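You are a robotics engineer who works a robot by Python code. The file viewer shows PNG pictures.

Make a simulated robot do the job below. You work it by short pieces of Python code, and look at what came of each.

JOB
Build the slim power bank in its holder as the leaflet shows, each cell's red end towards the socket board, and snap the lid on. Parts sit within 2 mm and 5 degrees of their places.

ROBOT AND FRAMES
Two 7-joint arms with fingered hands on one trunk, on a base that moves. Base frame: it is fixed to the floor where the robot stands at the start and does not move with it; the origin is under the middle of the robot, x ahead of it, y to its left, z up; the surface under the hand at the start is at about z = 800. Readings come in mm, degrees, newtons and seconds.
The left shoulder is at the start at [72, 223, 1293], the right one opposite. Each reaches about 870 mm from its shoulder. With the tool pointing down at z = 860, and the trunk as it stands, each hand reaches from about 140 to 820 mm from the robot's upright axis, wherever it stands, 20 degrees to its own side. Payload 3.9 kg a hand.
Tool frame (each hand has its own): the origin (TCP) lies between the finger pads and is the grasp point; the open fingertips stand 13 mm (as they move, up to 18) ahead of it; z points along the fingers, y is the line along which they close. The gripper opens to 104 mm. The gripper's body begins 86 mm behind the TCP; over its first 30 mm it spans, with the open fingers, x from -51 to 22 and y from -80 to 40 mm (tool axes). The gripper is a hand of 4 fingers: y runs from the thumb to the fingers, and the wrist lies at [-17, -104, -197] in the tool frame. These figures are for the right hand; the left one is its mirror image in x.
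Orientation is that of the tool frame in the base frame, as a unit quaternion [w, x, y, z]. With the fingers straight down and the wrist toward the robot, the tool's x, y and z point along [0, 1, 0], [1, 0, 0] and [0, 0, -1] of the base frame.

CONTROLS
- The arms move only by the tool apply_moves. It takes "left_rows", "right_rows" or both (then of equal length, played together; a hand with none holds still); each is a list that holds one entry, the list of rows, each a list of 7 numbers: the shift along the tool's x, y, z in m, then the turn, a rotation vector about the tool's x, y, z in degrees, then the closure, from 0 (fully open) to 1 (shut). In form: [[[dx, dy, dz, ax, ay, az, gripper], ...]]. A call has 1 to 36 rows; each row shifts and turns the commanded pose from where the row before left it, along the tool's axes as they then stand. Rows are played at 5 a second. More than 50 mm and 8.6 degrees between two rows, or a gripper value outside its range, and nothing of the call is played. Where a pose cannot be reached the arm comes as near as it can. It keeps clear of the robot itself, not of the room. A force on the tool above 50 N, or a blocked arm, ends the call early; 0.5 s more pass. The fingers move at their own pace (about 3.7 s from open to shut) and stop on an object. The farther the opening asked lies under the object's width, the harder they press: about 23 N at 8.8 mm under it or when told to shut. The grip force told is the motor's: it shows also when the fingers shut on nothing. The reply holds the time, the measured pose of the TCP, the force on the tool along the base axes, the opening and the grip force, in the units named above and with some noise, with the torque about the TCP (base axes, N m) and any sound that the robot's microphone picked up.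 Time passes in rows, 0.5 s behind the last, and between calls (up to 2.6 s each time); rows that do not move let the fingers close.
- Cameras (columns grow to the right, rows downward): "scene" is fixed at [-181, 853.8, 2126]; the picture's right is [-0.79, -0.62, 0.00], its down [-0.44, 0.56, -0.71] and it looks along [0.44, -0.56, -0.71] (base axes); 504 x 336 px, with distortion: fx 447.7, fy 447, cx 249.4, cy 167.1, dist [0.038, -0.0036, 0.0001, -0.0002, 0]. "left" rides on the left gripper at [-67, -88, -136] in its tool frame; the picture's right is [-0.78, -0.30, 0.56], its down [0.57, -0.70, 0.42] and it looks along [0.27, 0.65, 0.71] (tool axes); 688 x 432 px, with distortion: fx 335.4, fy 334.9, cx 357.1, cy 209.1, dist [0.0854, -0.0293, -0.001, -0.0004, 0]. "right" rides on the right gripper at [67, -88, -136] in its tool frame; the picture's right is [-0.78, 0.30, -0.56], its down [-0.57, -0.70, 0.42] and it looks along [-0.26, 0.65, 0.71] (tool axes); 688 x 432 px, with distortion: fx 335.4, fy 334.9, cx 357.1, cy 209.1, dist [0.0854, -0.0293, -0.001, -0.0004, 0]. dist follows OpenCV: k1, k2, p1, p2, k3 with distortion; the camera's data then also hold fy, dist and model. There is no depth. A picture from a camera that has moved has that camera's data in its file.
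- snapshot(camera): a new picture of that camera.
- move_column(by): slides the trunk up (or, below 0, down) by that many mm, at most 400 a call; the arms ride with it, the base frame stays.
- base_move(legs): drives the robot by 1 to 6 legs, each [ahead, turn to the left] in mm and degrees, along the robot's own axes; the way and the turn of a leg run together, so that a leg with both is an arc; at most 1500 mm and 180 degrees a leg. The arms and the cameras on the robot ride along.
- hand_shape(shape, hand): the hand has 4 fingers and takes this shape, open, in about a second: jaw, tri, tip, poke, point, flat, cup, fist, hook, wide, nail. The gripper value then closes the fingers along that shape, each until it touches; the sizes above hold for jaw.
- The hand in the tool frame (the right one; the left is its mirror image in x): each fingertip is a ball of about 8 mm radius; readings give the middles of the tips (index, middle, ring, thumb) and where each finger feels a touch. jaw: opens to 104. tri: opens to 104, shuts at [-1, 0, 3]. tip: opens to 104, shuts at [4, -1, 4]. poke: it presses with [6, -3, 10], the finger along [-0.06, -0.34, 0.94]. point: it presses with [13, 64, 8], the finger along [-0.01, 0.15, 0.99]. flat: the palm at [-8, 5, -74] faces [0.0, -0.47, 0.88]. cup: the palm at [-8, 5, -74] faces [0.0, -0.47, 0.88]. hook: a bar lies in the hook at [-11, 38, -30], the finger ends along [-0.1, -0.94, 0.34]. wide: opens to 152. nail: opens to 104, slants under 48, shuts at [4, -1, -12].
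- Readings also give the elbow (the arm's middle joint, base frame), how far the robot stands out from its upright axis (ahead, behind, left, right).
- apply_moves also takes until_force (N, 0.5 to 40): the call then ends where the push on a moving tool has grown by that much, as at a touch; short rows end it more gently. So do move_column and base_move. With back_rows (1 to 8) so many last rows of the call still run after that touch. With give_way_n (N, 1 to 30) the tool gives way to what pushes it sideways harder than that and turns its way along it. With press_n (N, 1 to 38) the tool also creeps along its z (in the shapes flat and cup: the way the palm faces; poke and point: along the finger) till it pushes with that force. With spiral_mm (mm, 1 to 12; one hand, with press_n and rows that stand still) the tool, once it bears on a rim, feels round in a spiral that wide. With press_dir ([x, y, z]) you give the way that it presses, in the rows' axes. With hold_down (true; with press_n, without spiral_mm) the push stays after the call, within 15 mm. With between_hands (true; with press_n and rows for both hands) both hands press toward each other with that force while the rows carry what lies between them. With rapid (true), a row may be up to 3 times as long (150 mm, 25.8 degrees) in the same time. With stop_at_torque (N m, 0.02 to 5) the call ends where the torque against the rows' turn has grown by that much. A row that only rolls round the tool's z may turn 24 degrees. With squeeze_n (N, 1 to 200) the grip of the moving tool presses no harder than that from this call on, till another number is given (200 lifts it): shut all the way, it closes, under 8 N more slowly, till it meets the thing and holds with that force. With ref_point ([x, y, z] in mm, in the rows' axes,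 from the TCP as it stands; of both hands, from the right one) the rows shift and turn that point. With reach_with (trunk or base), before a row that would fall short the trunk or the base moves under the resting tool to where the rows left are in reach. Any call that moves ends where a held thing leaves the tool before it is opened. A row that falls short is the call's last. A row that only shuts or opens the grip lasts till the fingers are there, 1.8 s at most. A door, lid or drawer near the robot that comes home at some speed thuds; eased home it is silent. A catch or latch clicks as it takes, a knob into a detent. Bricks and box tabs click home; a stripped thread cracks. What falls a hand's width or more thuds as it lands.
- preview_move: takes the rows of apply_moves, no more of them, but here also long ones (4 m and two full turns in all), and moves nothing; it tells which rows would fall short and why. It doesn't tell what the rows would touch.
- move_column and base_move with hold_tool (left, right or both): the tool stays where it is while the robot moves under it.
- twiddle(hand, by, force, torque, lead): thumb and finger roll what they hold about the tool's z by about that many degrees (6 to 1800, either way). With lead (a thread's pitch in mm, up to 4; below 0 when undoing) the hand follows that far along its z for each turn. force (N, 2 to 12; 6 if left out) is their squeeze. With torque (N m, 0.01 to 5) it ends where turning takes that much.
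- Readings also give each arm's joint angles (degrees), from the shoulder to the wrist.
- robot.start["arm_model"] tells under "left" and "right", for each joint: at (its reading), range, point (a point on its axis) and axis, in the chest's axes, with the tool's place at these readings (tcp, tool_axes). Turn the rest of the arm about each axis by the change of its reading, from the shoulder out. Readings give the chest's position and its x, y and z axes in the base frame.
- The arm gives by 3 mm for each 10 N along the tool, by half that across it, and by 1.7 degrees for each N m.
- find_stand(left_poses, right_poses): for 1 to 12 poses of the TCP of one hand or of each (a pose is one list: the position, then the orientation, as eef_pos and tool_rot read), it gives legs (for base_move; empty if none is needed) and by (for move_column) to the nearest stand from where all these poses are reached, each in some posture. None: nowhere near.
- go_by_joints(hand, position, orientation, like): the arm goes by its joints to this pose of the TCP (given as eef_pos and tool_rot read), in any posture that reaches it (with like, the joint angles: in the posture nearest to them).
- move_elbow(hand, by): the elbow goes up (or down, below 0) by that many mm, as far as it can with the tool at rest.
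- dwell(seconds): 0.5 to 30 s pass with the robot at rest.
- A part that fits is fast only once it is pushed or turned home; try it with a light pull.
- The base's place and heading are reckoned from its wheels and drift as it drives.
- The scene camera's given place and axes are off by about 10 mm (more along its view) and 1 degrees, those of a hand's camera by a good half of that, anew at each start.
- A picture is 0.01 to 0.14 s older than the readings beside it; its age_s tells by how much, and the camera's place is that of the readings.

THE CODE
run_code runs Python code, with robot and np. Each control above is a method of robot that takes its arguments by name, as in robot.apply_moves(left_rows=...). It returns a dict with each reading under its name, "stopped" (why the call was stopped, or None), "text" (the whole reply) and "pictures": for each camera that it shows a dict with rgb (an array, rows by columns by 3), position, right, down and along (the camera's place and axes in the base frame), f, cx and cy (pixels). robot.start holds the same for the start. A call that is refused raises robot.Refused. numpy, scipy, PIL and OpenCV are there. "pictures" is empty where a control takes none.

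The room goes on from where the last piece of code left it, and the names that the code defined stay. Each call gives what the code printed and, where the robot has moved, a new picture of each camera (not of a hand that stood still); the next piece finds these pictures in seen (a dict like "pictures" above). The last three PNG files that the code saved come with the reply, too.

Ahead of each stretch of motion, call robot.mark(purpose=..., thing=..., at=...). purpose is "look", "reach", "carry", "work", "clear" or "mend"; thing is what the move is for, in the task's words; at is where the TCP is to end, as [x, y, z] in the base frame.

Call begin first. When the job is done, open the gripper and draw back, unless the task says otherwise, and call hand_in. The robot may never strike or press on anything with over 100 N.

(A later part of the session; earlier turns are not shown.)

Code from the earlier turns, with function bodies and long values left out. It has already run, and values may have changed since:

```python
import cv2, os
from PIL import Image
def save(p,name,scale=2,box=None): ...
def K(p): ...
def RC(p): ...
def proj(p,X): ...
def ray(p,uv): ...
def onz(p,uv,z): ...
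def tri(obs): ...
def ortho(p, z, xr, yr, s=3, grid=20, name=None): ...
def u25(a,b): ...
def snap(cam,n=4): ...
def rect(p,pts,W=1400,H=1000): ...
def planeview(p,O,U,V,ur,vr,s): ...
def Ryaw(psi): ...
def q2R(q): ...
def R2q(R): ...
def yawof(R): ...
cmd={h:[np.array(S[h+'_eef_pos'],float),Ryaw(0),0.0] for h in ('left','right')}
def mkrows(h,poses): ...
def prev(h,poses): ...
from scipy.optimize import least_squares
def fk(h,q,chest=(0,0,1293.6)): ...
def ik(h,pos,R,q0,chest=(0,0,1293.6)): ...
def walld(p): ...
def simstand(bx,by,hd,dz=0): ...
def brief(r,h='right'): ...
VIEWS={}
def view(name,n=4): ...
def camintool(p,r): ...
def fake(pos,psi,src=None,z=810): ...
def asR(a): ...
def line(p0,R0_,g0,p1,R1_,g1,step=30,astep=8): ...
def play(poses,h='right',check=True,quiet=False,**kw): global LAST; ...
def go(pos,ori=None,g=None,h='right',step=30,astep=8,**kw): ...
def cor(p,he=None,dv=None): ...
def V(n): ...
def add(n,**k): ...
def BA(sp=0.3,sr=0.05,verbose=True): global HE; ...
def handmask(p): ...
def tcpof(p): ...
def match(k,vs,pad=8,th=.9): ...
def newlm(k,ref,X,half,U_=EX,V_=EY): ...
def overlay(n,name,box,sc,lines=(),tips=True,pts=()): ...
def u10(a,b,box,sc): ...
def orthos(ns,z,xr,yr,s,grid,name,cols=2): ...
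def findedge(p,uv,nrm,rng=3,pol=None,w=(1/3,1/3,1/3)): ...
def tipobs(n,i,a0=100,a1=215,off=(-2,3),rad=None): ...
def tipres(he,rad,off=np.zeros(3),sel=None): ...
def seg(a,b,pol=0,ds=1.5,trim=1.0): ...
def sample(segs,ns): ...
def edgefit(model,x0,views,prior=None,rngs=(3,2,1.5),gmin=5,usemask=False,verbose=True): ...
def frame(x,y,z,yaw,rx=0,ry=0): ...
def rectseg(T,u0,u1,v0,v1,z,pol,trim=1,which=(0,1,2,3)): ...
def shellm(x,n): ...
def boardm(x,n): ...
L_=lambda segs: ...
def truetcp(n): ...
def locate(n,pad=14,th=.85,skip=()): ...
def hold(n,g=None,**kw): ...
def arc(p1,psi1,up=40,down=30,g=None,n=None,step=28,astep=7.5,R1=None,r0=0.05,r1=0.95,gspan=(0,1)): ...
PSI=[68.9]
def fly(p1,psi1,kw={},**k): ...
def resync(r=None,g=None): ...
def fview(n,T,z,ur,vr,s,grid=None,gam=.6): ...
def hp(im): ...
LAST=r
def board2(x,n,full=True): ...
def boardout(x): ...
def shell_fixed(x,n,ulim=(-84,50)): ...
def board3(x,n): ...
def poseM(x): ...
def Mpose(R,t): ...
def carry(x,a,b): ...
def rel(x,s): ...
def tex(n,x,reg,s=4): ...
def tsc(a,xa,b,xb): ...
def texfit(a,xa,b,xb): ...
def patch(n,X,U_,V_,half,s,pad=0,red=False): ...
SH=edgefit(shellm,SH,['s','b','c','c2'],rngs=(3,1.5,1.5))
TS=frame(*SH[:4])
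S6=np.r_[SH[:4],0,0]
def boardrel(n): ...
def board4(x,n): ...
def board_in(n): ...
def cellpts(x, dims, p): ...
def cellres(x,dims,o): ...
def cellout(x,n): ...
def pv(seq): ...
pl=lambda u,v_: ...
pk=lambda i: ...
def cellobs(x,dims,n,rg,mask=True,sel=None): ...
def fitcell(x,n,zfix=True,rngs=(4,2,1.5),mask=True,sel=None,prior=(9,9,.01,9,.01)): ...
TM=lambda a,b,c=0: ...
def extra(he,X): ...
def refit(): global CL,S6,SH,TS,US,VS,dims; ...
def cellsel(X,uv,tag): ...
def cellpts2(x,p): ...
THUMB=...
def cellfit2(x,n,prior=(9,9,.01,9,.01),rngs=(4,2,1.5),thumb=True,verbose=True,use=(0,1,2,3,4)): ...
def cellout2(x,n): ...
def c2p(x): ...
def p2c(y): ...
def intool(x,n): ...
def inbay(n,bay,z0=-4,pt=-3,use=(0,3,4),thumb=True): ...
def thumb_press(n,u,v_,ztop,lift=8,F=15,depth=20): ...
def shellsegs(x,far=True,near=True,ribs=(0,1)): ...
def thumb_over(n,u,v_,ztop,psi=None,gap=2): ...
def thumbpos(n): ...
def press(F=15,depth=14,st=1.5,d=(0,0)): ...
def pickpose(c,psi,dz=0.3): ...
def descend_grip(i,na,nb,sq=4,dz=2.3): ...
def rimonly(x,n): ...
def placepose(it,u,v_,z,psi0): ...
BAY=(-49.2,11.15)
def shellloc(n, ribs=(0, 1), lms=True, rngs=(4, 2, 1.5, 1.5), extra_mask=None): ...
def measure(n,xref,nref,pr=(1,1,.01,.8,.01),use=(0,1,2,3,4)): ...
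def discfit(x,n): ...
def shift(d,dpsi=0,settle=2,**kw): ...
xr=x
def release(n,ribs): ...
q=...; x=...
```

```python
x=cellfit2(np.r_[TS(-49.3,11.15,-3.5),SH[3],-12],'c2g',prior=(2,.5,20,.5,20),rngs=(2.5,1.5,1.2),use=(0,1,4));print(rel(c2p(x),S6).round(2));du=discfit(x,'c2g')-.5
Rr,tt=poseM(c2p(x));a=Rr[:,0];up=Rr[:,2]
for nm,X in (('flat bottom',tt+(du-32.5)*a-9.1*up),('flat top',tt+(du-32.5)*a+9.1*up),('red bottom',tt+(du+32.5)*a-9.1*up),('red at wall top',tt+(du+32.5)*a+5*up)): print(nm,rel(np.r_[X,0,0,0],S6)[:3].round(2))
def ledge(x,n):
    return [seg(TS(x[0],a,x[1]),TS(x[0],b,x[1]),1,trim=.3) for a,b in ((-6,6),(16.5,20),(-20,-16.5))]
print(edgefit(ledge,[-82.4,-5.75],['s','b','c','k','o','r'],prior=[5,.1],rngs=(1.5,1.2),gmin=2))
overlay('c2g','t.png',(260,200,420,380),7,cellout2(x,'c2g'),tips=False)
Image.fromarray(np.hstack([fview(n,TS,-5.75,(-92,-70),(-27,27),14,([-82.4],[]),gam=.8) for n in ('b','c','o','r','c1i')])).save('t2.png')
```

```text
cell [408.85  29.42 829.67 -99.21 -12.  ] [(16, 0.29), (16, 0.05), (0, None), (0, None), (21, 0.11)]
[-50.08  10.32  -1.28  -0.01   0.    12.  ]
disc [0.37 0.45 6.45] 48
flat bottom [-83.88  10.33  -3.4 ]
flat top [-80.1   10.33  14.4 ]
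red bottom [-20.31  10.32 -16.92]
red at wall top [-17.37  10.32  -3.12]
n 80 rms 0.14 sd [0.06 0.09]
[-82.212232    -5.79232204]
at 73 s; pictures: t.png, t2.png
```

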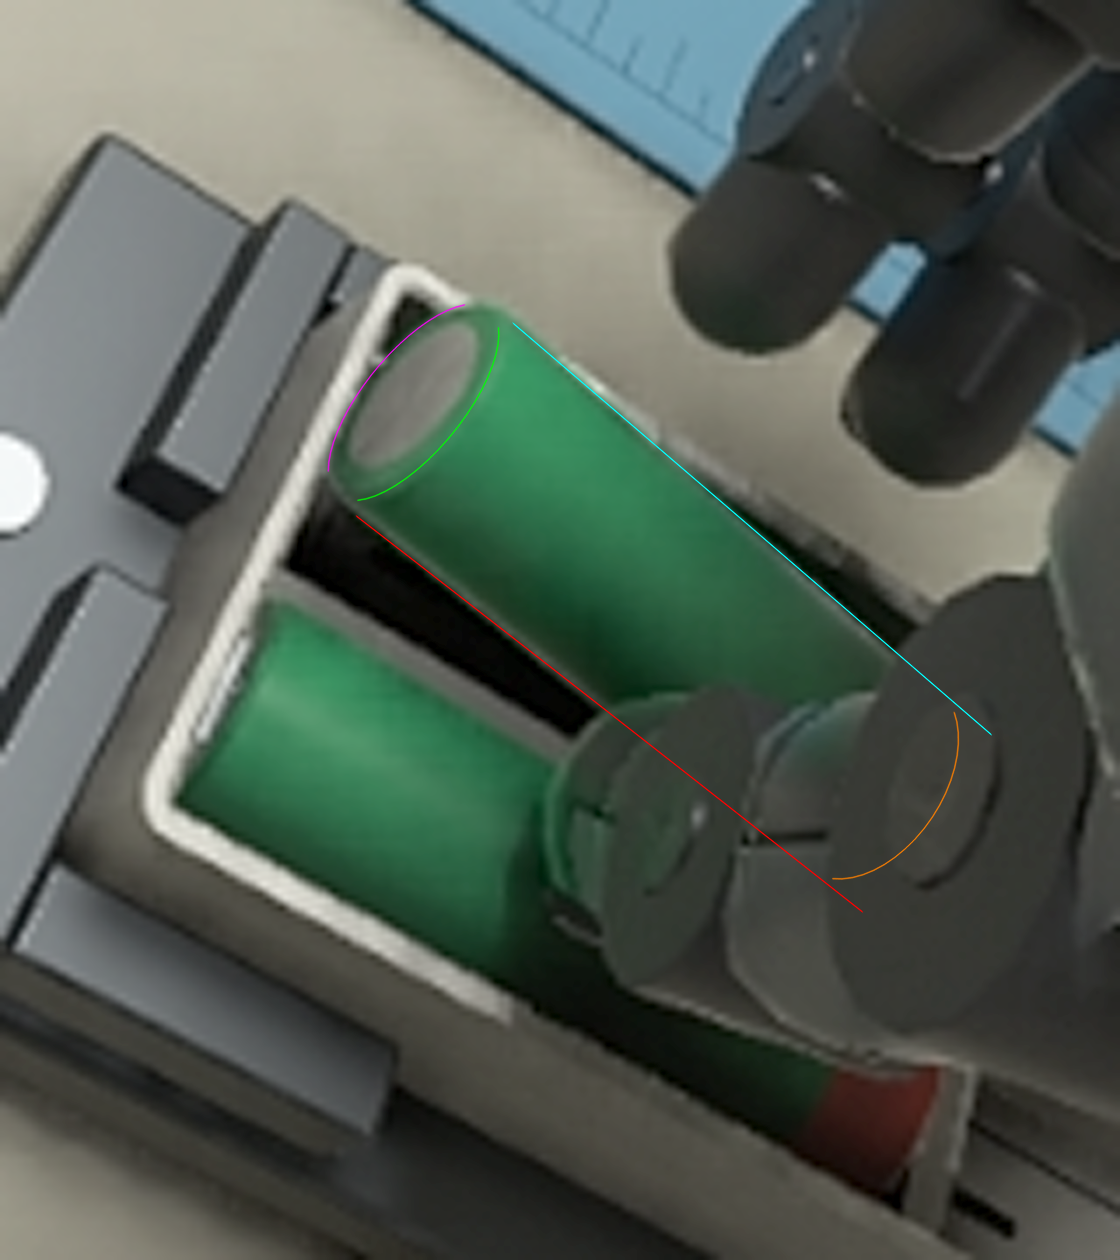

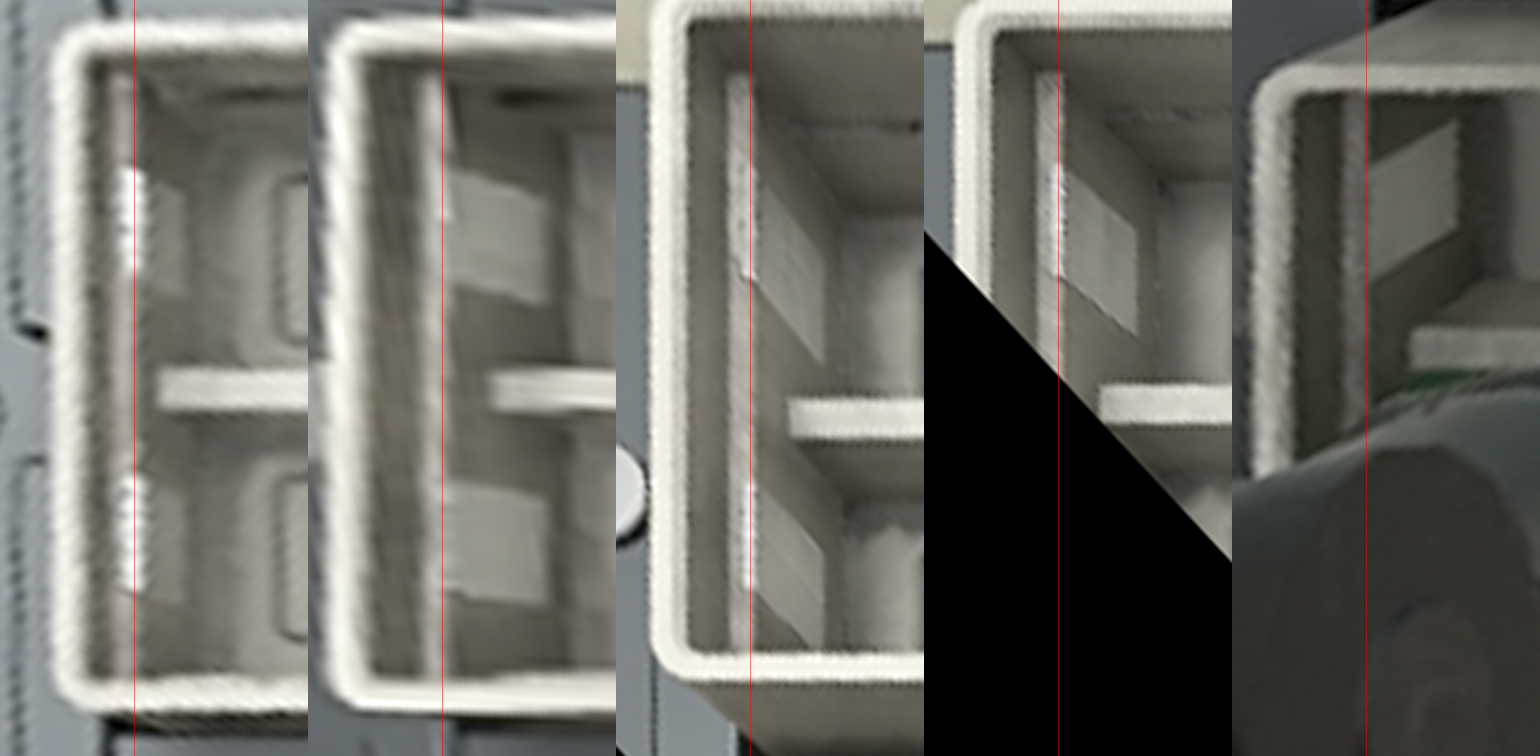

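```python
def thumb_to(n,way,settle=1,**kw):
    T,R=truetcp(n);p0,Rc,g=cmd['right'];th=np.array([0,LAST['right_fingertips'][3][1],2.9]);Rc=Ryaw(PSI[0])
    ps=[(p0+(TS(*w)-Rc@th-T),Rc,g) for w in way]
    return play(ps+ps[-1:]*settle,**kw)
q=thumbpos('c2g')
robot.mark(purpose='work',thing='second cell (push in and press home)',at=TS(-83,34,14).tolist())
thumb_to('c2g',[q+[-1,0,7],(-58,-5,23),(-72,4,24),(-84,10,23.5),(-88.5,11.3,21),(-89,11.3,19)],quiet=True)
view('c2h');shellloc('c2h',ribs=(1,));thumbpos('c2h');print(LAST.get('right_touch'))
overlay('c2h','t.png',(280,250,460,432),6,cellout2(x,'c2h'));
```

```text
thumb in shell [-51.  -10.7   9.4]
c2h edges 103 [] rms 0.17 DV [ 0.   -0.02 -0.02] [ 0.4  -0.32  0.02] tcp [440.12  62.92 852.33] -cmd [ 0.  -2.1 -0. ]
thumb in shell [-88.4  11.6  17.8]
None
at 74 s; pictures: scene, right, t.png
```

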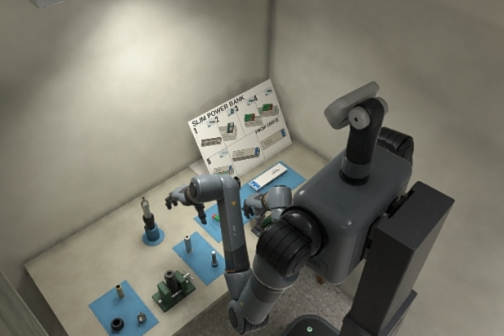

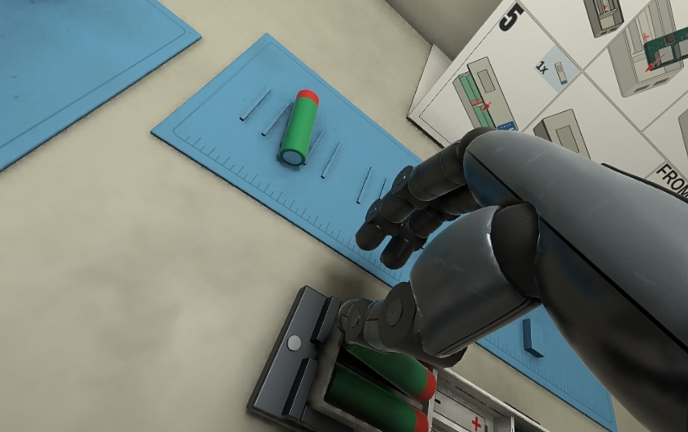

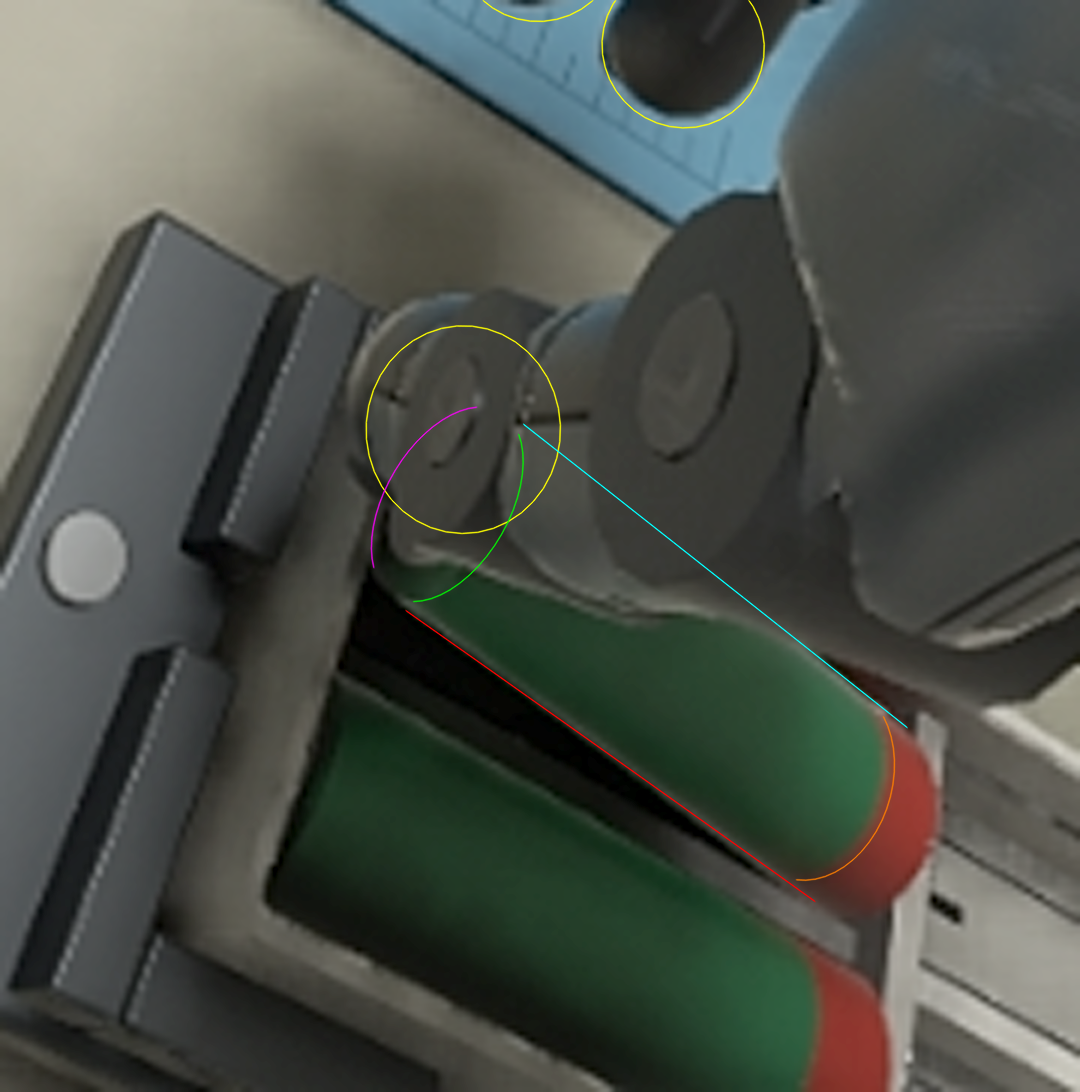

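```python
way=[(-88.4+7.5*f,11.4,17.8-8.5*f) for f in np.linspace(0,1,8)[1:]]
r=thumb_to('c2h',way,settle=0,until_force=10)
if r['stopped']: cmd['right'][0]=np.array(r['right_eef_pos'])
view('c2i');shellloc('c2i',ribs=(1,));thumbpos('c2i')
seatc=np.r_[TS(*BAY,-10.6),SH[3],0]
overlay('c2i','t.png',(280,250,460,432),6,cellout2(x,'c2i')[:1]+cellout2(seatc,'c2i')[:1]);
```

```text
t: 76.0
right_eef_pos: [439.4, 58.5, 845.0]
right_tool_rot: [0.0, 0.769, 0.639, 0.004]
right_wrist_force: [0.1, 4.1, 2.4]
right_ft_torque: [0.04, 0.05, -0.11]
right_width: 30.5
right_gripper_force: 0.0
right_shape: tri
right_fingertips: [[8.3, 22.5, 4.0], [-10.8, 22.4, 4.4], [-29.8, -7.1, -54.4], [1.4, -22.8, 1.0]]
right_touch: [-, -, -, [-4.1, -25.4, 9.6]]
right_joint angles: [-10.8, 14.8, -48.8, 113.0, -28.8, -73.1, 57.5]
right_elbow: [47.8, -135.6, 1006.7]
right joints allow a turn about the tool's z of: [40.0, -320.0]
robot x, y, heading: [34.5, 141.0, -3.9]
chest position: [35.6, 140.7, 1292.3]
c2i edges 116 [] rms 0.18 DV [-0.08 -0.    0.08] [0.76 0.36 0.21] tcp [439.66  58.47 842.89] -cmd [ 0.9  1.  -0.3]
thumb in shell [-85.6  13.3  10.8]
at 76 s; pictures: scene, right, t.png
```

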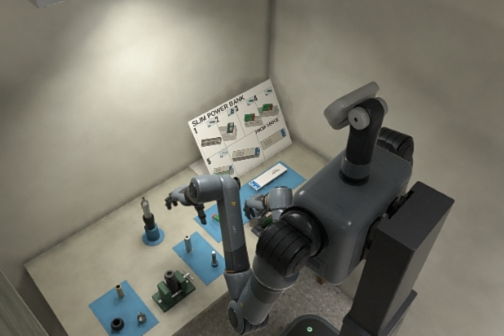

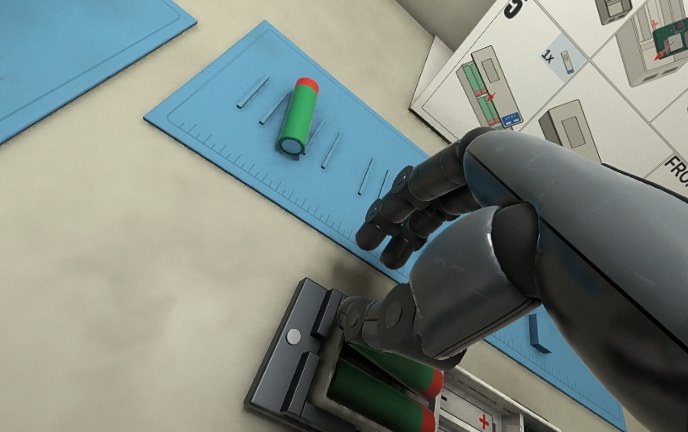

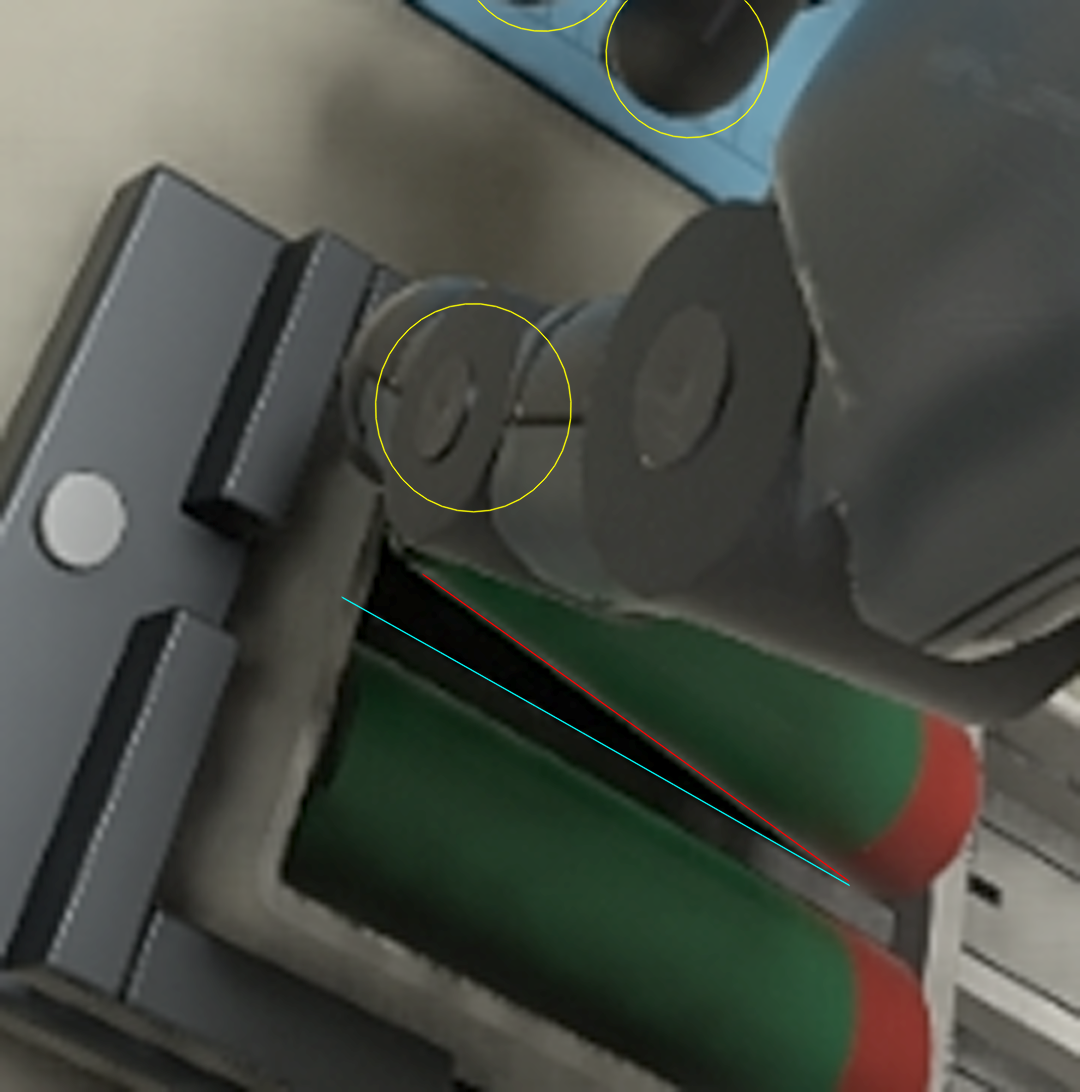

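```python
thumb_to('c2h',[(-88.5,11.5,14),(-87,12,21),(-80,12.3,24),(-74,12.4,22)],quiet=True)
view('c2j');shellloc('c2j',ribs=(1,));q=thumbpos('c2j');print(LAST.get('right_touch'))
def longfit(x,n,prior=(3,.3,20,.3,20)):
    global THUMB
    sv=THUMB;THUMB=np.array([[335,325],[338,300],[352,294],[385,295],[398,278],[420,230],[600,200],[600,330],[465,358],[447,372],[385,356],[345,345]],np.float32)
    x=cellfit2(x,n,prior=prior,rngs=(3,1.5,1.5),use=(0,3,4));THUMB=sv
    Rr,tt=poseM(c2p(x));a=Rr[:,0];up=Rr[:,2];print(rel(c2p(x),S6).round(2),'flat bottom',rel(np.r_[tt-32.5*a-9.1*up,0,0,0],S6)[:3].round(1),'red bottom',rel(np.r_[tt+32.5*a-9.1*up,0,0,0],S6)[:3].round(1));return x
x0=np.r_[TS(-49.5,11.3,-3.6),SH[3],-12]
for n in ('c2h','c2i','c2j'): xx=longfit(x0,n)
overlay('c2j','t.png',(280,250,460,432),6,cellout2(xx,'c2j'));
```

```text
c2j edges 158 ['p3'] rms 0.23 DV [-0.1  -0.06  0.11] [1.35 0.41 0.54] tcp [437.02  51.38 848.19] -cmd [1.2 8.2 1.5]
thumb in shell [-83.9  12.6  14.1]
[None, None, None, [1.2, -23.7, 11.9]]
cell [409.05  28.76 828.21 -99.21 -13.86] [(39, 0.05), (0, None), (0, None), (18, 0.08), (3, 1.19)]
[-49.46  10.62  -2.75  -0.02   0.    13.86] flat bottom [-83.2  10.6  -3.8] red bottom [-20.1  10.6 -19.4]
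cell [409.07  28.73 827.89 -99.19 -12.88] [(36, 0.03), (0, None), (0, None), (15, 0.01), (0, None)]
[-49.42  10.65  -3.06   0.    -0.    12.88] flat bottom [-83.1  10.6  -4.7] red bottom [-19.8  10.6 -19.2]
cell [408.79  28.71 829.48 -99.19 -14.34] [(38, 0.03), (0, None), (0, None), (12, 0.02), (0, None)]
[-49.36  10.37  -1.47   0.01   0.    14.34] flat bottom [-83.1  10.4  -2.2] red bottom [-20.1  10.4 -18.3]
at 78 s; pictures: scene, right, t.png
```

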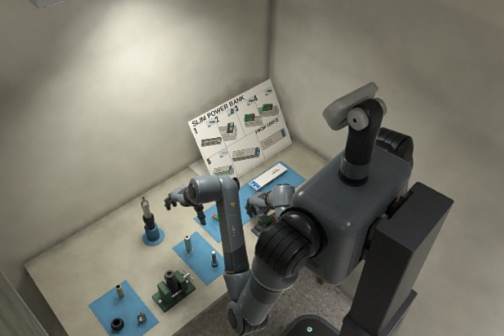

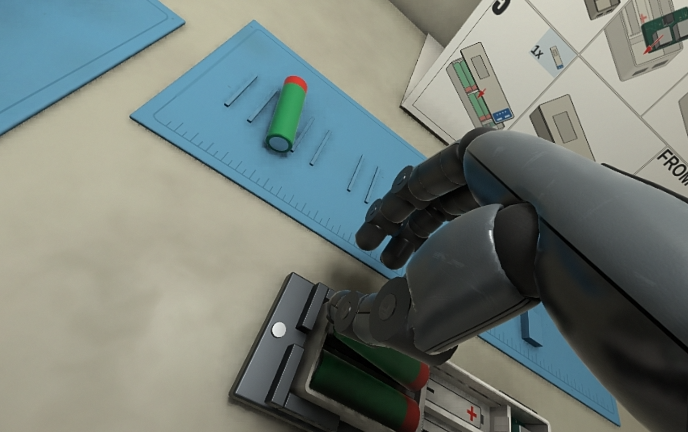

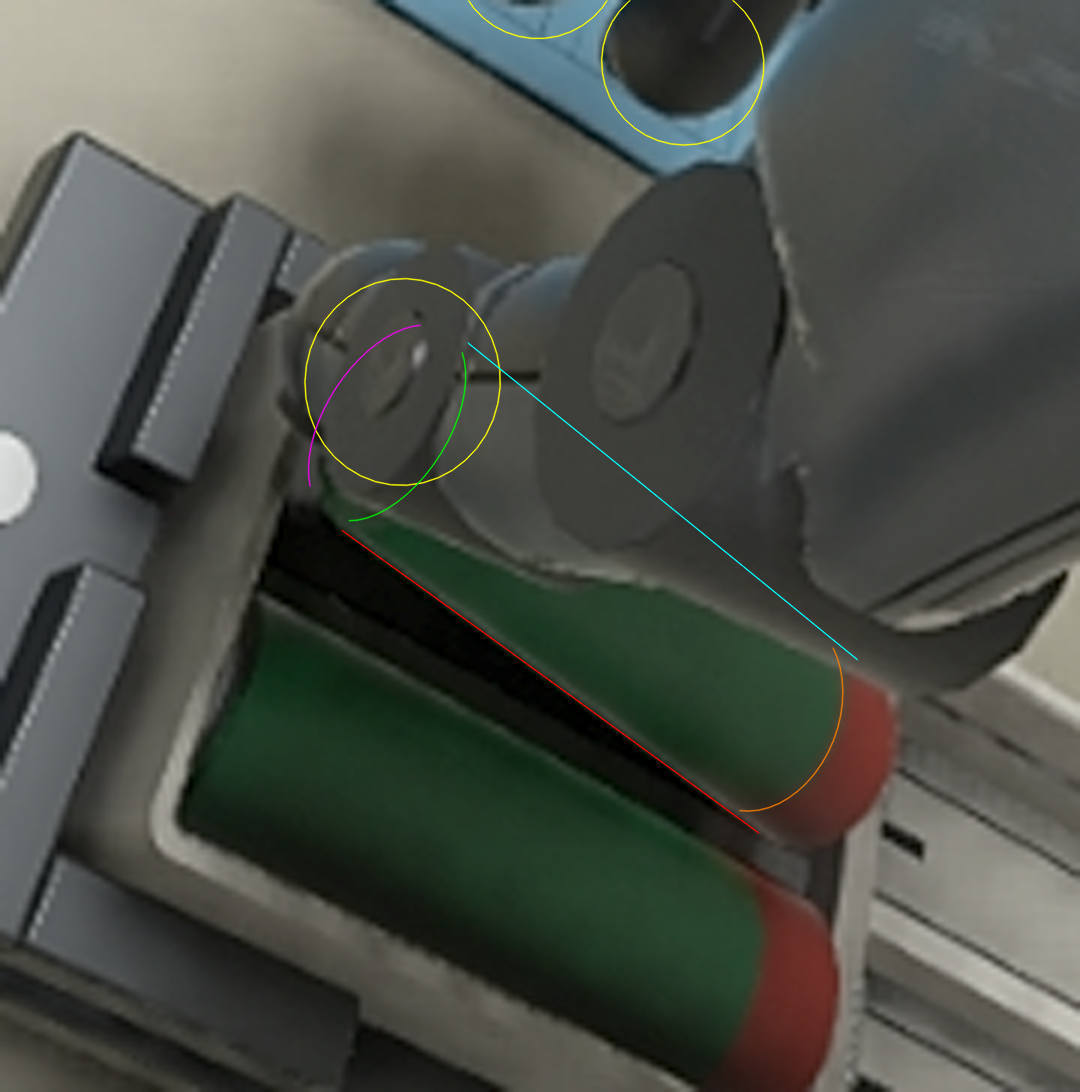

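```python
print(LAST['right_wrist_force'],LAST['right_fingertips'],LAST['stopped'])
def thumb_to(n,way,settle=1,**kw):
    T,R=truetcp(n);p0=VIEWS[n]['cmd'][0];g=cmd['right'][2];th=np.array([0,VIEWS[n]['r']['right_fingertips'][3][1],2.9]);Rc=Ryaw(PSI[0])
    ps=[(p0+(TS(*w)-Rc@th-T),Rc,g) for w in way]
    return play(ps+ps[-1:]*settle,**kw)
robot.mark(purpose='mend',thing='second cell (press home)',at=TS(-74,35,25).tolist())
thumb_to('c2h',[(-84,11.5,14),(-89,12,16),(-87,12,22),(-80,12.3,25),(-74,12.4,23)])
view('c2k');shellloc('c2k',ribs=(1,));q=thumbpos('c2k');xx=longfit(x0,'c2k')
overlay('c2k','t.png',(260,250,460,432),6,cellout2(xx,'c2k')+L_(shellsegs(S6)));
```

```text
[4.3, 19.4, 3.4] [[8.3, 22.5, 4.0], [-10.8, 22.4, 4.4], [-29.8, -7.1, -54.4], [7.0, -22.3, 3.1]] None
t: 79.2
right_eef_pos: [439.3, 54.9, 859.4]
right_tool_rot: [-0.002, 0.77, 0.638, 0.007]
right_wrist_force: [1.8, 9.3, 3.0]
right_ft_torque: [0.12, 0.11, -0.22]
right_width: 29.5
right_gripper_force: 0.0
right_shape: tri
right_fingertips: [[8.3, 22.5, 4.0], [-10.8, 22.4, 4.4], [-29.8, -7.1, -54.4], [1.3, -24.4, 3.4]]
right_touch: [-, -, -, [-4.4, -25.7, 12.8]]
right_joint angles: [-11.2, 14.5, -47.9, 115.8, -28.0, -74.8, 55.6]
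right_elbow: [44.6, -133.6, 1009.6]
right joints allow a turn about the tool's z of: [40.0, -320.0]
robot x, y, heading: [34.6, 141.0, -3.9]
chest position: [36.0, 143.1, 1291.9]
c2k edges 153 ['p3'] rms 0.25 DV [-0.07  0.17 -0.07] [ 0.3   0.15 -0.76] tcp [439.77  55.97 858.9 ] -cmd [1.2 5.5 2. ]
thumb in shell [-83.2  12.3  24.4]
cell [408.49  28.67 832.26 -99.16 -14.6 ] [(23, -0.17), (0, None), (0, None), (17, -0.09), (5, -0.19)]
[-49.28  10.08   1.3    0.04  -0.    14.6 ] flat bottom [-83.   10.1   0.7] red bottom [-20.1  10.1 -15.7]
at 79 s; pictures: scene, right, t.png
```

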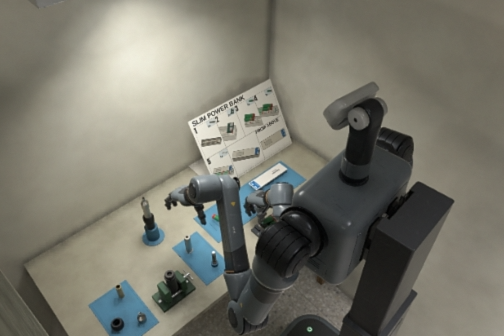

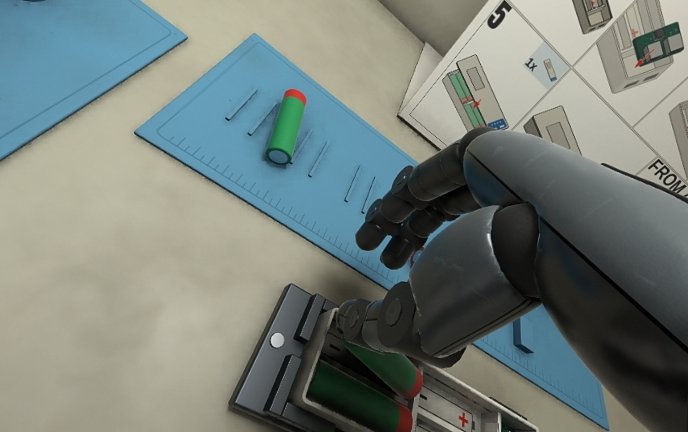

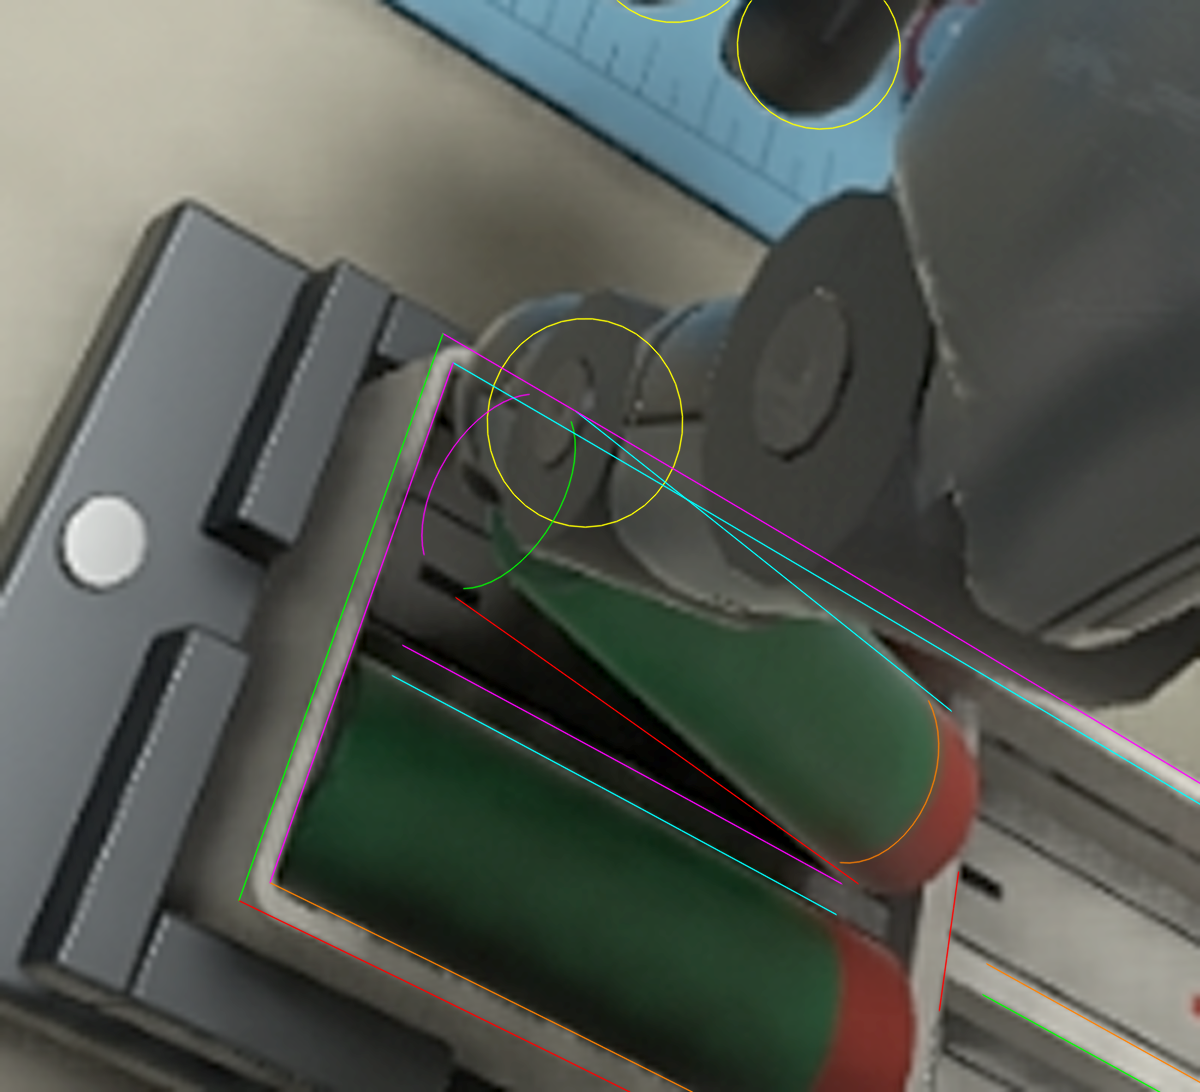

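```python
thumb_to('c2h',[(-76,12,20),(-78,12,17),(-79,12,14),(-80,12,11.5),(-82,12,11),(-88,12,11),(-93,12,11.5)],settle=1)
view('c2l');shellloc('c2l',ribs=(1,));q=thumbpos('c2l')
if LAST.get('right_touch') is None:
    thumb_to('c2l',[(-93,12,18),(-90,12,24),(-82,12.3,25),(-75,12.4,24),(-74,12.4,23)])
    view('c2m');shellloc('c2m',ribs=(1,));q=thumbpos('c2m');xx=longfit(x0,'c2m')
    overlay('c2m','t.png',(260,250,460,432),6,cellout2(xx,'c2m')+L_(shellsegs(S6)));
```

```text
t: 81.3
right_eef_pos: [441.0, 67.6, 847.9]
right_tool_rot: [0.003, 0.768, 0.64, 0.003]
right_wrist_force: [0.3, -0.6, -0.8]
right_ft_torque: [-0.01, 0.0, 0.0]
right_width: 29.2
right_gripper_force: 0.2
right_shape: tri
right_fingertips: [[8.3, 22.5, 4.0], [-10.8, 22.4, 4.4], [-29.8, -7.1, -54.4], [-2.1, -24.0, 3.3]]
right_joint angles: [-10.2, 12.8, -49.2, 112.0, -29.8, -74.0, 57.0]
right_elbow: [51.7, -128.9, 1004.9]
right joints allow a turn about the tool's z of: [40.0, -290.0]
robot x, y, heading: [34.5, 141.0, -4.0]
chest position: [34.9, 140.0, 1292.7]
c2l edges 95 [] rms 0.22 DV [-0.06 -0.07  0.07] [ 1.12 -0.71  0.39] tcp [441.93  67.83 846.27] -cmd [ 0.7 -1.5  0.9]
thumb in shell [-91.7  12.8  11.8]
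t: 82.8
right_eef_pos: [436.4, 47.8, 856.6]
right_tool_rot: [0.003, 0.768, 0.64, 0.003]
right_wrist_force: [-1.3, 0.2, 1.0]
right_ft_torque: [0.01, 0.05, 0.01]
right_width: 29.2
right_gripper_force: 0.0
right_shape: tri
right_fingertips: [[8.3, 22.5, 4.0], [-10.8, 22.4, 4.4], [-29.8, -7.1, -54.4], [-1.3, -24.0, 2.6]]
right_touch: [-, -, -, [3.8, -27.1, 13.1]]
right_joint angles: [-11.6, 15.7, -47.9, 116.2, -28.0, -74.5, 55.7]
right_elbow: [42.5, -141.3, 1009.9]
right joints allow a turn about the tool's z of: [40.0, -330.0]
robot x, y, heading: [34.5, 141.0, -3.9]
chest position: [34.9, 140.0, 1292.6]
c2m edges 202 ['p3'] rms 0.2 DV [-0.12  0.03  0.07] [ 1.19  0.19 -0.02] tcp [436.86  48.84 856.04] -cmd [-0.8 -1.1  0.1]
thumb in shell [-72.9  10.9  22.2]
cell [409.47  28.72 827.17 -99.2  -13.89] [(40, 0.02), (0, None), (0, None), (13, 0.0), (0, None)]
[-49.48  11.05  -3.78  -0.01  -0.    13.89] flat bottom [-83.2  11.1  -4.8] red bottom [-20.1  11.  -20.4]
at 83 s; pictures: scene, right, t.png
```

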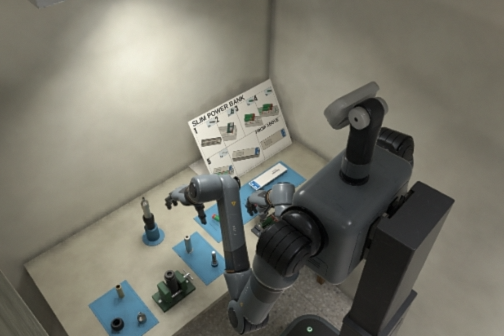

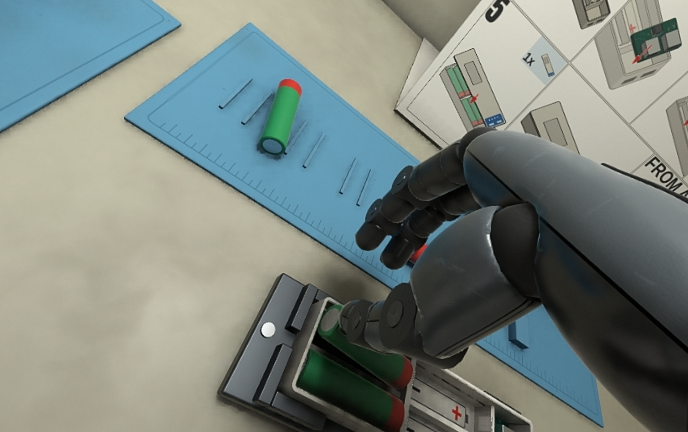

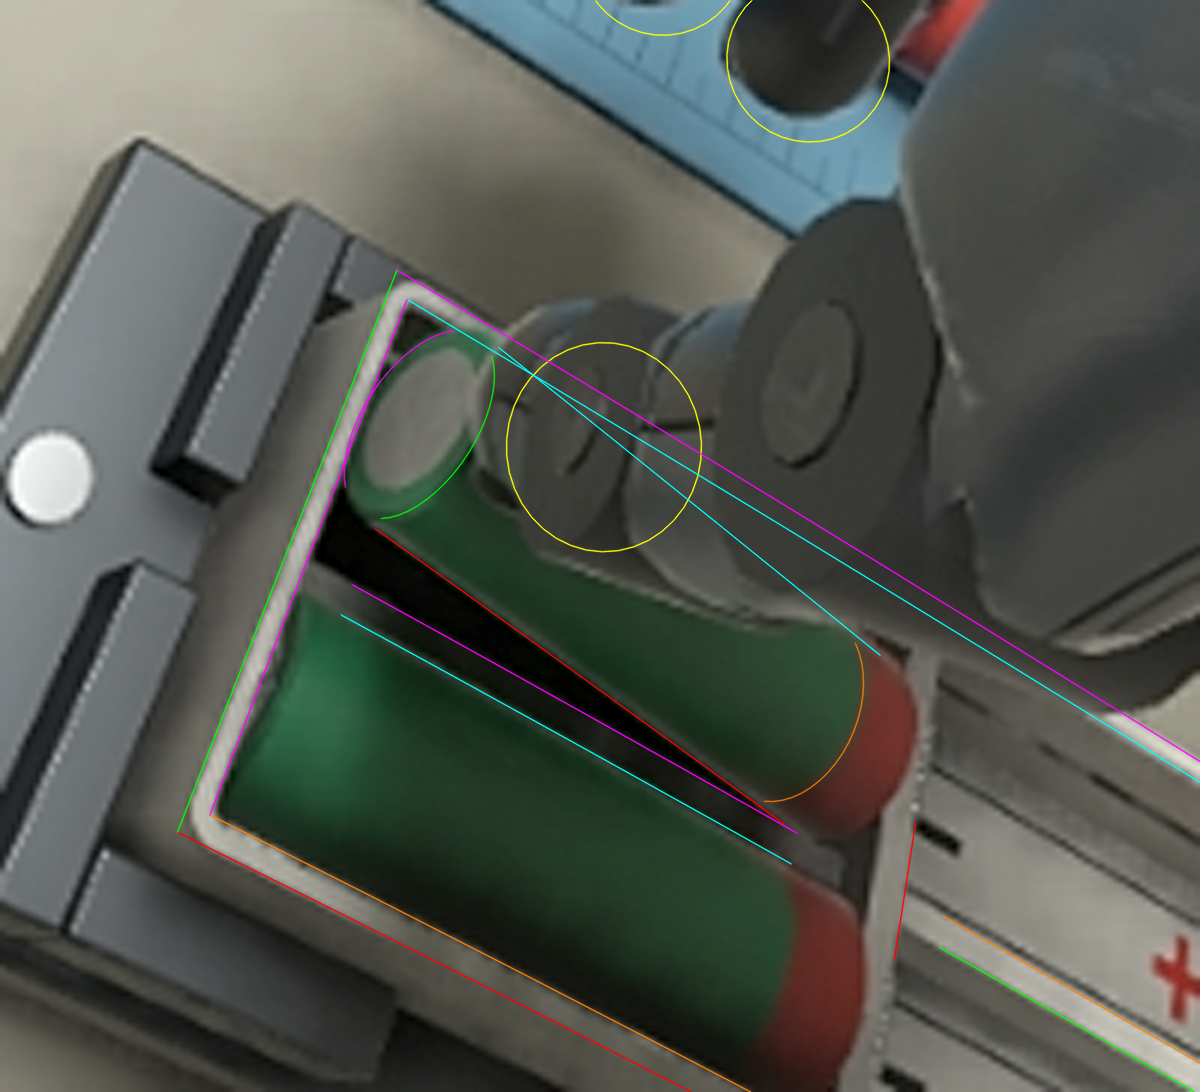

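```python
robot.mark(purpose='work',thing='second cell (press home)',at=TS(-71,38,11).tolist())
way=[(-73.5,13.8,22.6)]+[(-73.5+min(i,6)*.45,13.8,22.2-1.5*i) for i in range(1,15)]
r=thumb_to('c2m',way,settle=0,until_force=26)
def afterstop(r):
    if r['stopped']: cmd['right'][0]=np.r_[cmd['right'][0][:2],r['right_eef_pos'][2]]
afterstop(r)
view('c2n');shellloc('c2n',ribs=(1,));q=thumbpos('c2n')
overlay('c2n','t.png',(260,250,460,432),6,cellout2(seatc,'c2n'));
```

```text
t: 85.8
right_eef_pos: [441.6, 46.4, 854.4]
right_tool_rot: [-0.005, 0.768, 0.64, 0.003]
right_wrist_force: [-0.3, -0.3, 1.5]
right_ft_torque: [0.0, 0.01, 0.02]
right_width: 27.4
right_gripper_force: 0.0
right_shape: tri
right_fingertips: [[8.3, 22.5, 4.0], [-10.8, 22.4, 4.4], [-29.8, -7.1, -54.4], [-0.2, -19.9, 3.1]]
right_touch: [-, -, -, [2.8, -23.2, 13.4]]
right_joint angles: [-11.1, 15.3, -46.9, 115.5, -26.5, -74.1, 55.0]
right_elbow: [47.9, -139.8, 1008.3]
right joints allow a turn about the tool's z of: [40.0, -330.0]
robot x, y, heading: [34.7, 141.0, -3.9]
chest position: [35.3, 139.9, 1292.3]
stopped in row 13 (right hand): the force on the tool changed by as much as was asked; the commanded pose now lies on the row's line, as far along as the tool got
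c2n edges 185 [] rms 0.2 DV [-0.07  0.    0.02] [1.1  0.23 0.06] tcp [441.65  47.54 854.47] -cmd [1.6 1.4 0.1]
thumb in shell [-73.5  19.9  20.4]
at 86 s; pictures: scene, right, t.png
```

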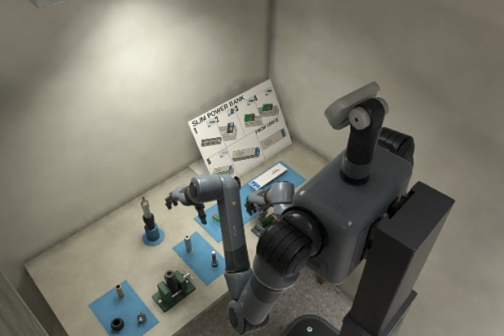

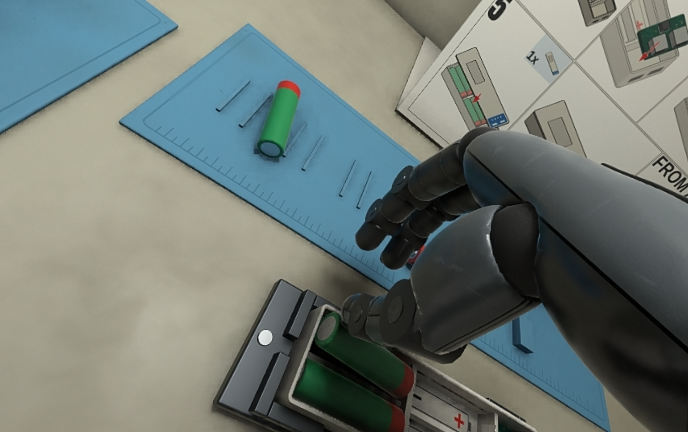

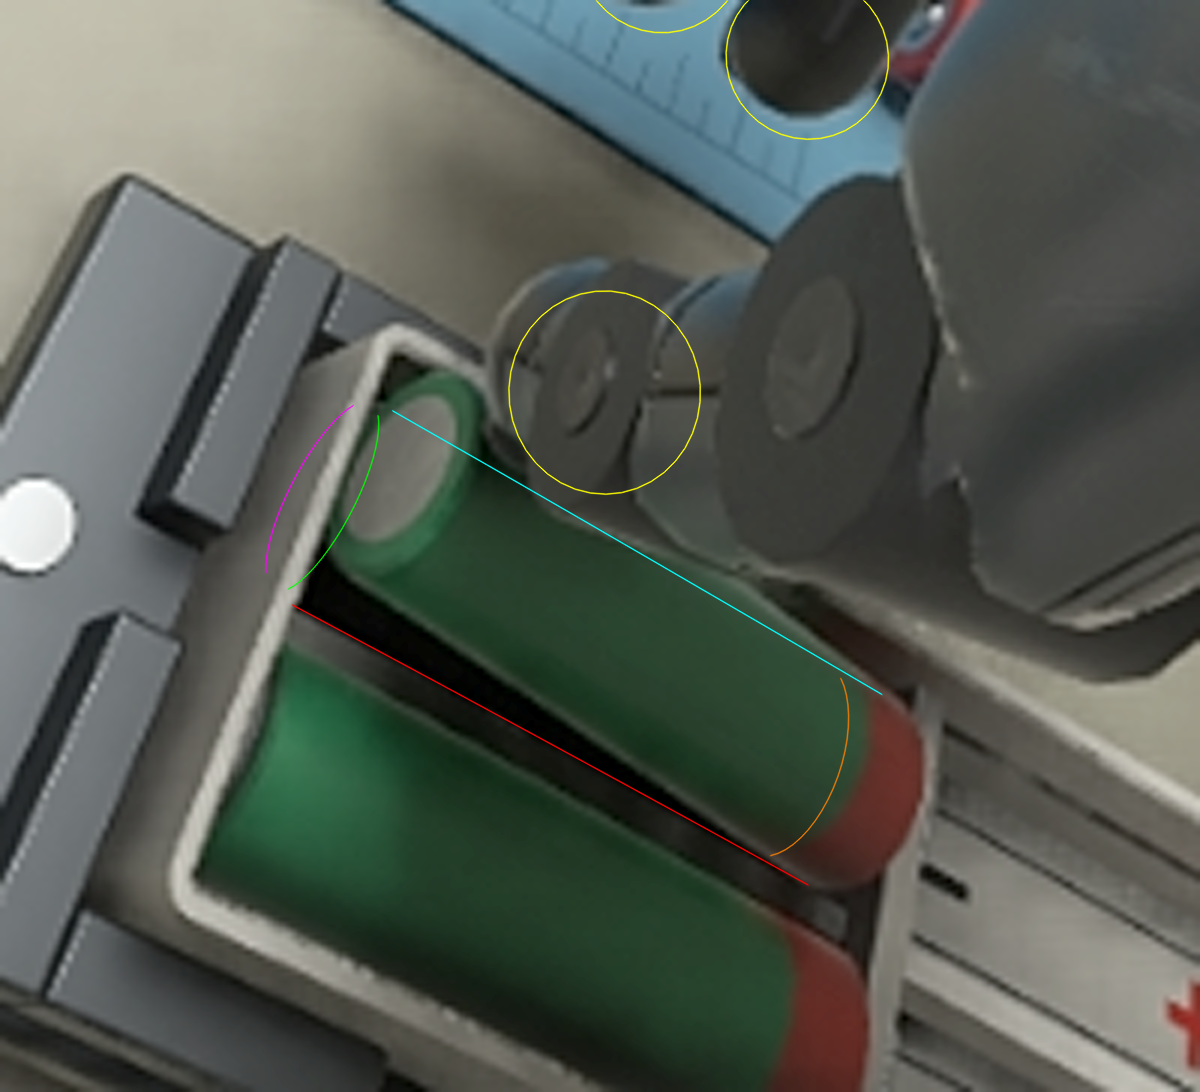

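```python
def multicell(x,ns,use=(0,1,3,4),prior=(3,3,20,3,20),polys=None):
    x=np.array(x,float);x0=x.copy()
    for rg in (3,1.5,1.2):
        D=[]
        for n in ns:
            p=V(n);pg={'rgb':255*(p['rgb']/255.)**.6};X,Tn,tag=cellpts2(x,p);uv=proj(p,X);d=proj(p,X+.1*Tn)-uv;d/=np.linalg.norm(d,axis=1)[:,None];N=np.c_[d[:,1],-d[:,0]]
            N*=np.sign(((proj(p,x[:3])-uv)*N).sum(1))[:,None]
            e,g=findedge(pg,uv,N,rg);e2,g2=findedge(p,uv,N,rg,1,w=(-.5,.5,0));e[tag==3]=e2[tag==3];g[tag==3]=g2[tag==3]
            ok=(g>3)&np.isin(tag,use)&np.array([cv2.pointPolygonTest(TH2,(float(a),float(b)),False)<0 for a,b in uv]);D.append((p,e,N,ok))
        def f(y):
            r=np.concatenate([((proj(p,cellpts2(y,p)[0])-e)*N).sum(1)[ok] for p,e,N,ok in D]);return np.r_[r/(1+(r/.4)**2)**.35,(y-x0)/np.array(prior)*.5]
        x=least_squares(f,x).x
    Rr,tt=poseM(c2p(x));a=Rr[:,0];up=Rr[:,2];print(rel(c2p(x),S6).round(2),'flat bottom',rel(np.r_[tt-32.5*a-9.1*up,0,0,0],S6)[:3].round(1),'red bottom',rel(np.r_[tt+32.5*a-9.1*up,0,0,0],S6)[:3].round(1));return x
TH2=np.array([[336,325],[338,300],[352,290],[385,290],[398,276],[420,230],[600,200],[600,330],[465,358],[447,370],[385,354],[345,342]],np.float32)
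xt=multicell(np.r_[TS(-49.5,11.15,-3.6),SH[3],-12.7],['c2m','c2n'],prior=(1,1,20,1,20))
def tcp_to(n,way,g=None,settle=1,**kw):
    T,R=truetcp(n);p0=VIEWS[n]['cmd'][0];g=cmd['right'][2] if g is None else g;Rc=Ryaw(PSI[0])
    ps=[(p0+(TS(*w)-T),Rc,g) for w in way]
    return play(ps+ps[-1:]*settle,**kw)
def tipsin(n):
    T,R=truetcp(n);print('tcp',rel(np.r_[T,0,0,0],S6)[:3].round(1),[rel(np.r_[T+R@t_,0,0,0],S6)[:3].round(1).tolist() for t_ in np.array(VIEWS[n]['r']['right_fingertips'])[[0,1,3]]],round(yawof(R),1))
PSI[0]=-9.0
robot.mark(purpose='mend',thing='second cell (grip anew)',at=TS(-69.5,12,12).tolist())
tcp_to('c2n',[(-72,39,27),(-71,30,28),(-69.5,18,27),(-69,12.5,22),(-69,12,16),(-69,12,13)],g=0.76,settle=2)
view('c2o');shellloc('c2o',ribs=(1,));tipsin('c2o')
overlay('c2o','t.png',(260,200,460,420),6,cellout2(xt,'c2o'));
```

```text
[-50.5   10.4   -1.91   0.54  -0.    14.65] flat bottom [-84.2  10.1  -2.5] red bottom [-21.4  10.7 -18.9]
t: 87.8
right_eef_pos: [414.4, 49.8, 843.4]
right_tool_rot: [-0.005, 0.76, 0.649, 0.004]
right_wrist_force: [1.1, -0.2, 0.2]
right_mean force: [-0.14, 0.14, -0.02]
right_ft_torque: [-0.01, -0.01, 0.0]
right_width: 26.6
right_gripper_force: 0.1
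right_shape: tri
right_fingertips: [[8.6, 20.2, 4.5], [-11.5, 20.8, 3.5], [-29.8, -7.1, -54.4], [0.6, -21.1, 2.4]]
right_joint angles: [-15.4, 17.5, -49.1, 117.1, -29.3, -71.3, 56.3]
right_elbow: [25.0, -145.4, 1014.7]
right joints allow a turn about the tool's z of: [40.0, -330.0]
robot x, y, heading: [34.6, 141.0, -3.9]
chest position: [35.0, 140.0, 1292.6]
c2o edges 294 ['p4'] rms 0.22 DV [-0.07  0.13 -0.06] [ 0.65  0.29 -0.72] tcp [414.38  50.64 843.26] -cmd [ 2.5  4.2 -0.6]
tcp [-71.9  12.4  12.3] [[-80.6, 32.6, 7.9], [-60.5, 33.2, 8.6], [-72.5, -8.7, 9.9]] -9.1
at 88 s; pictures: scene, right, t.png
```

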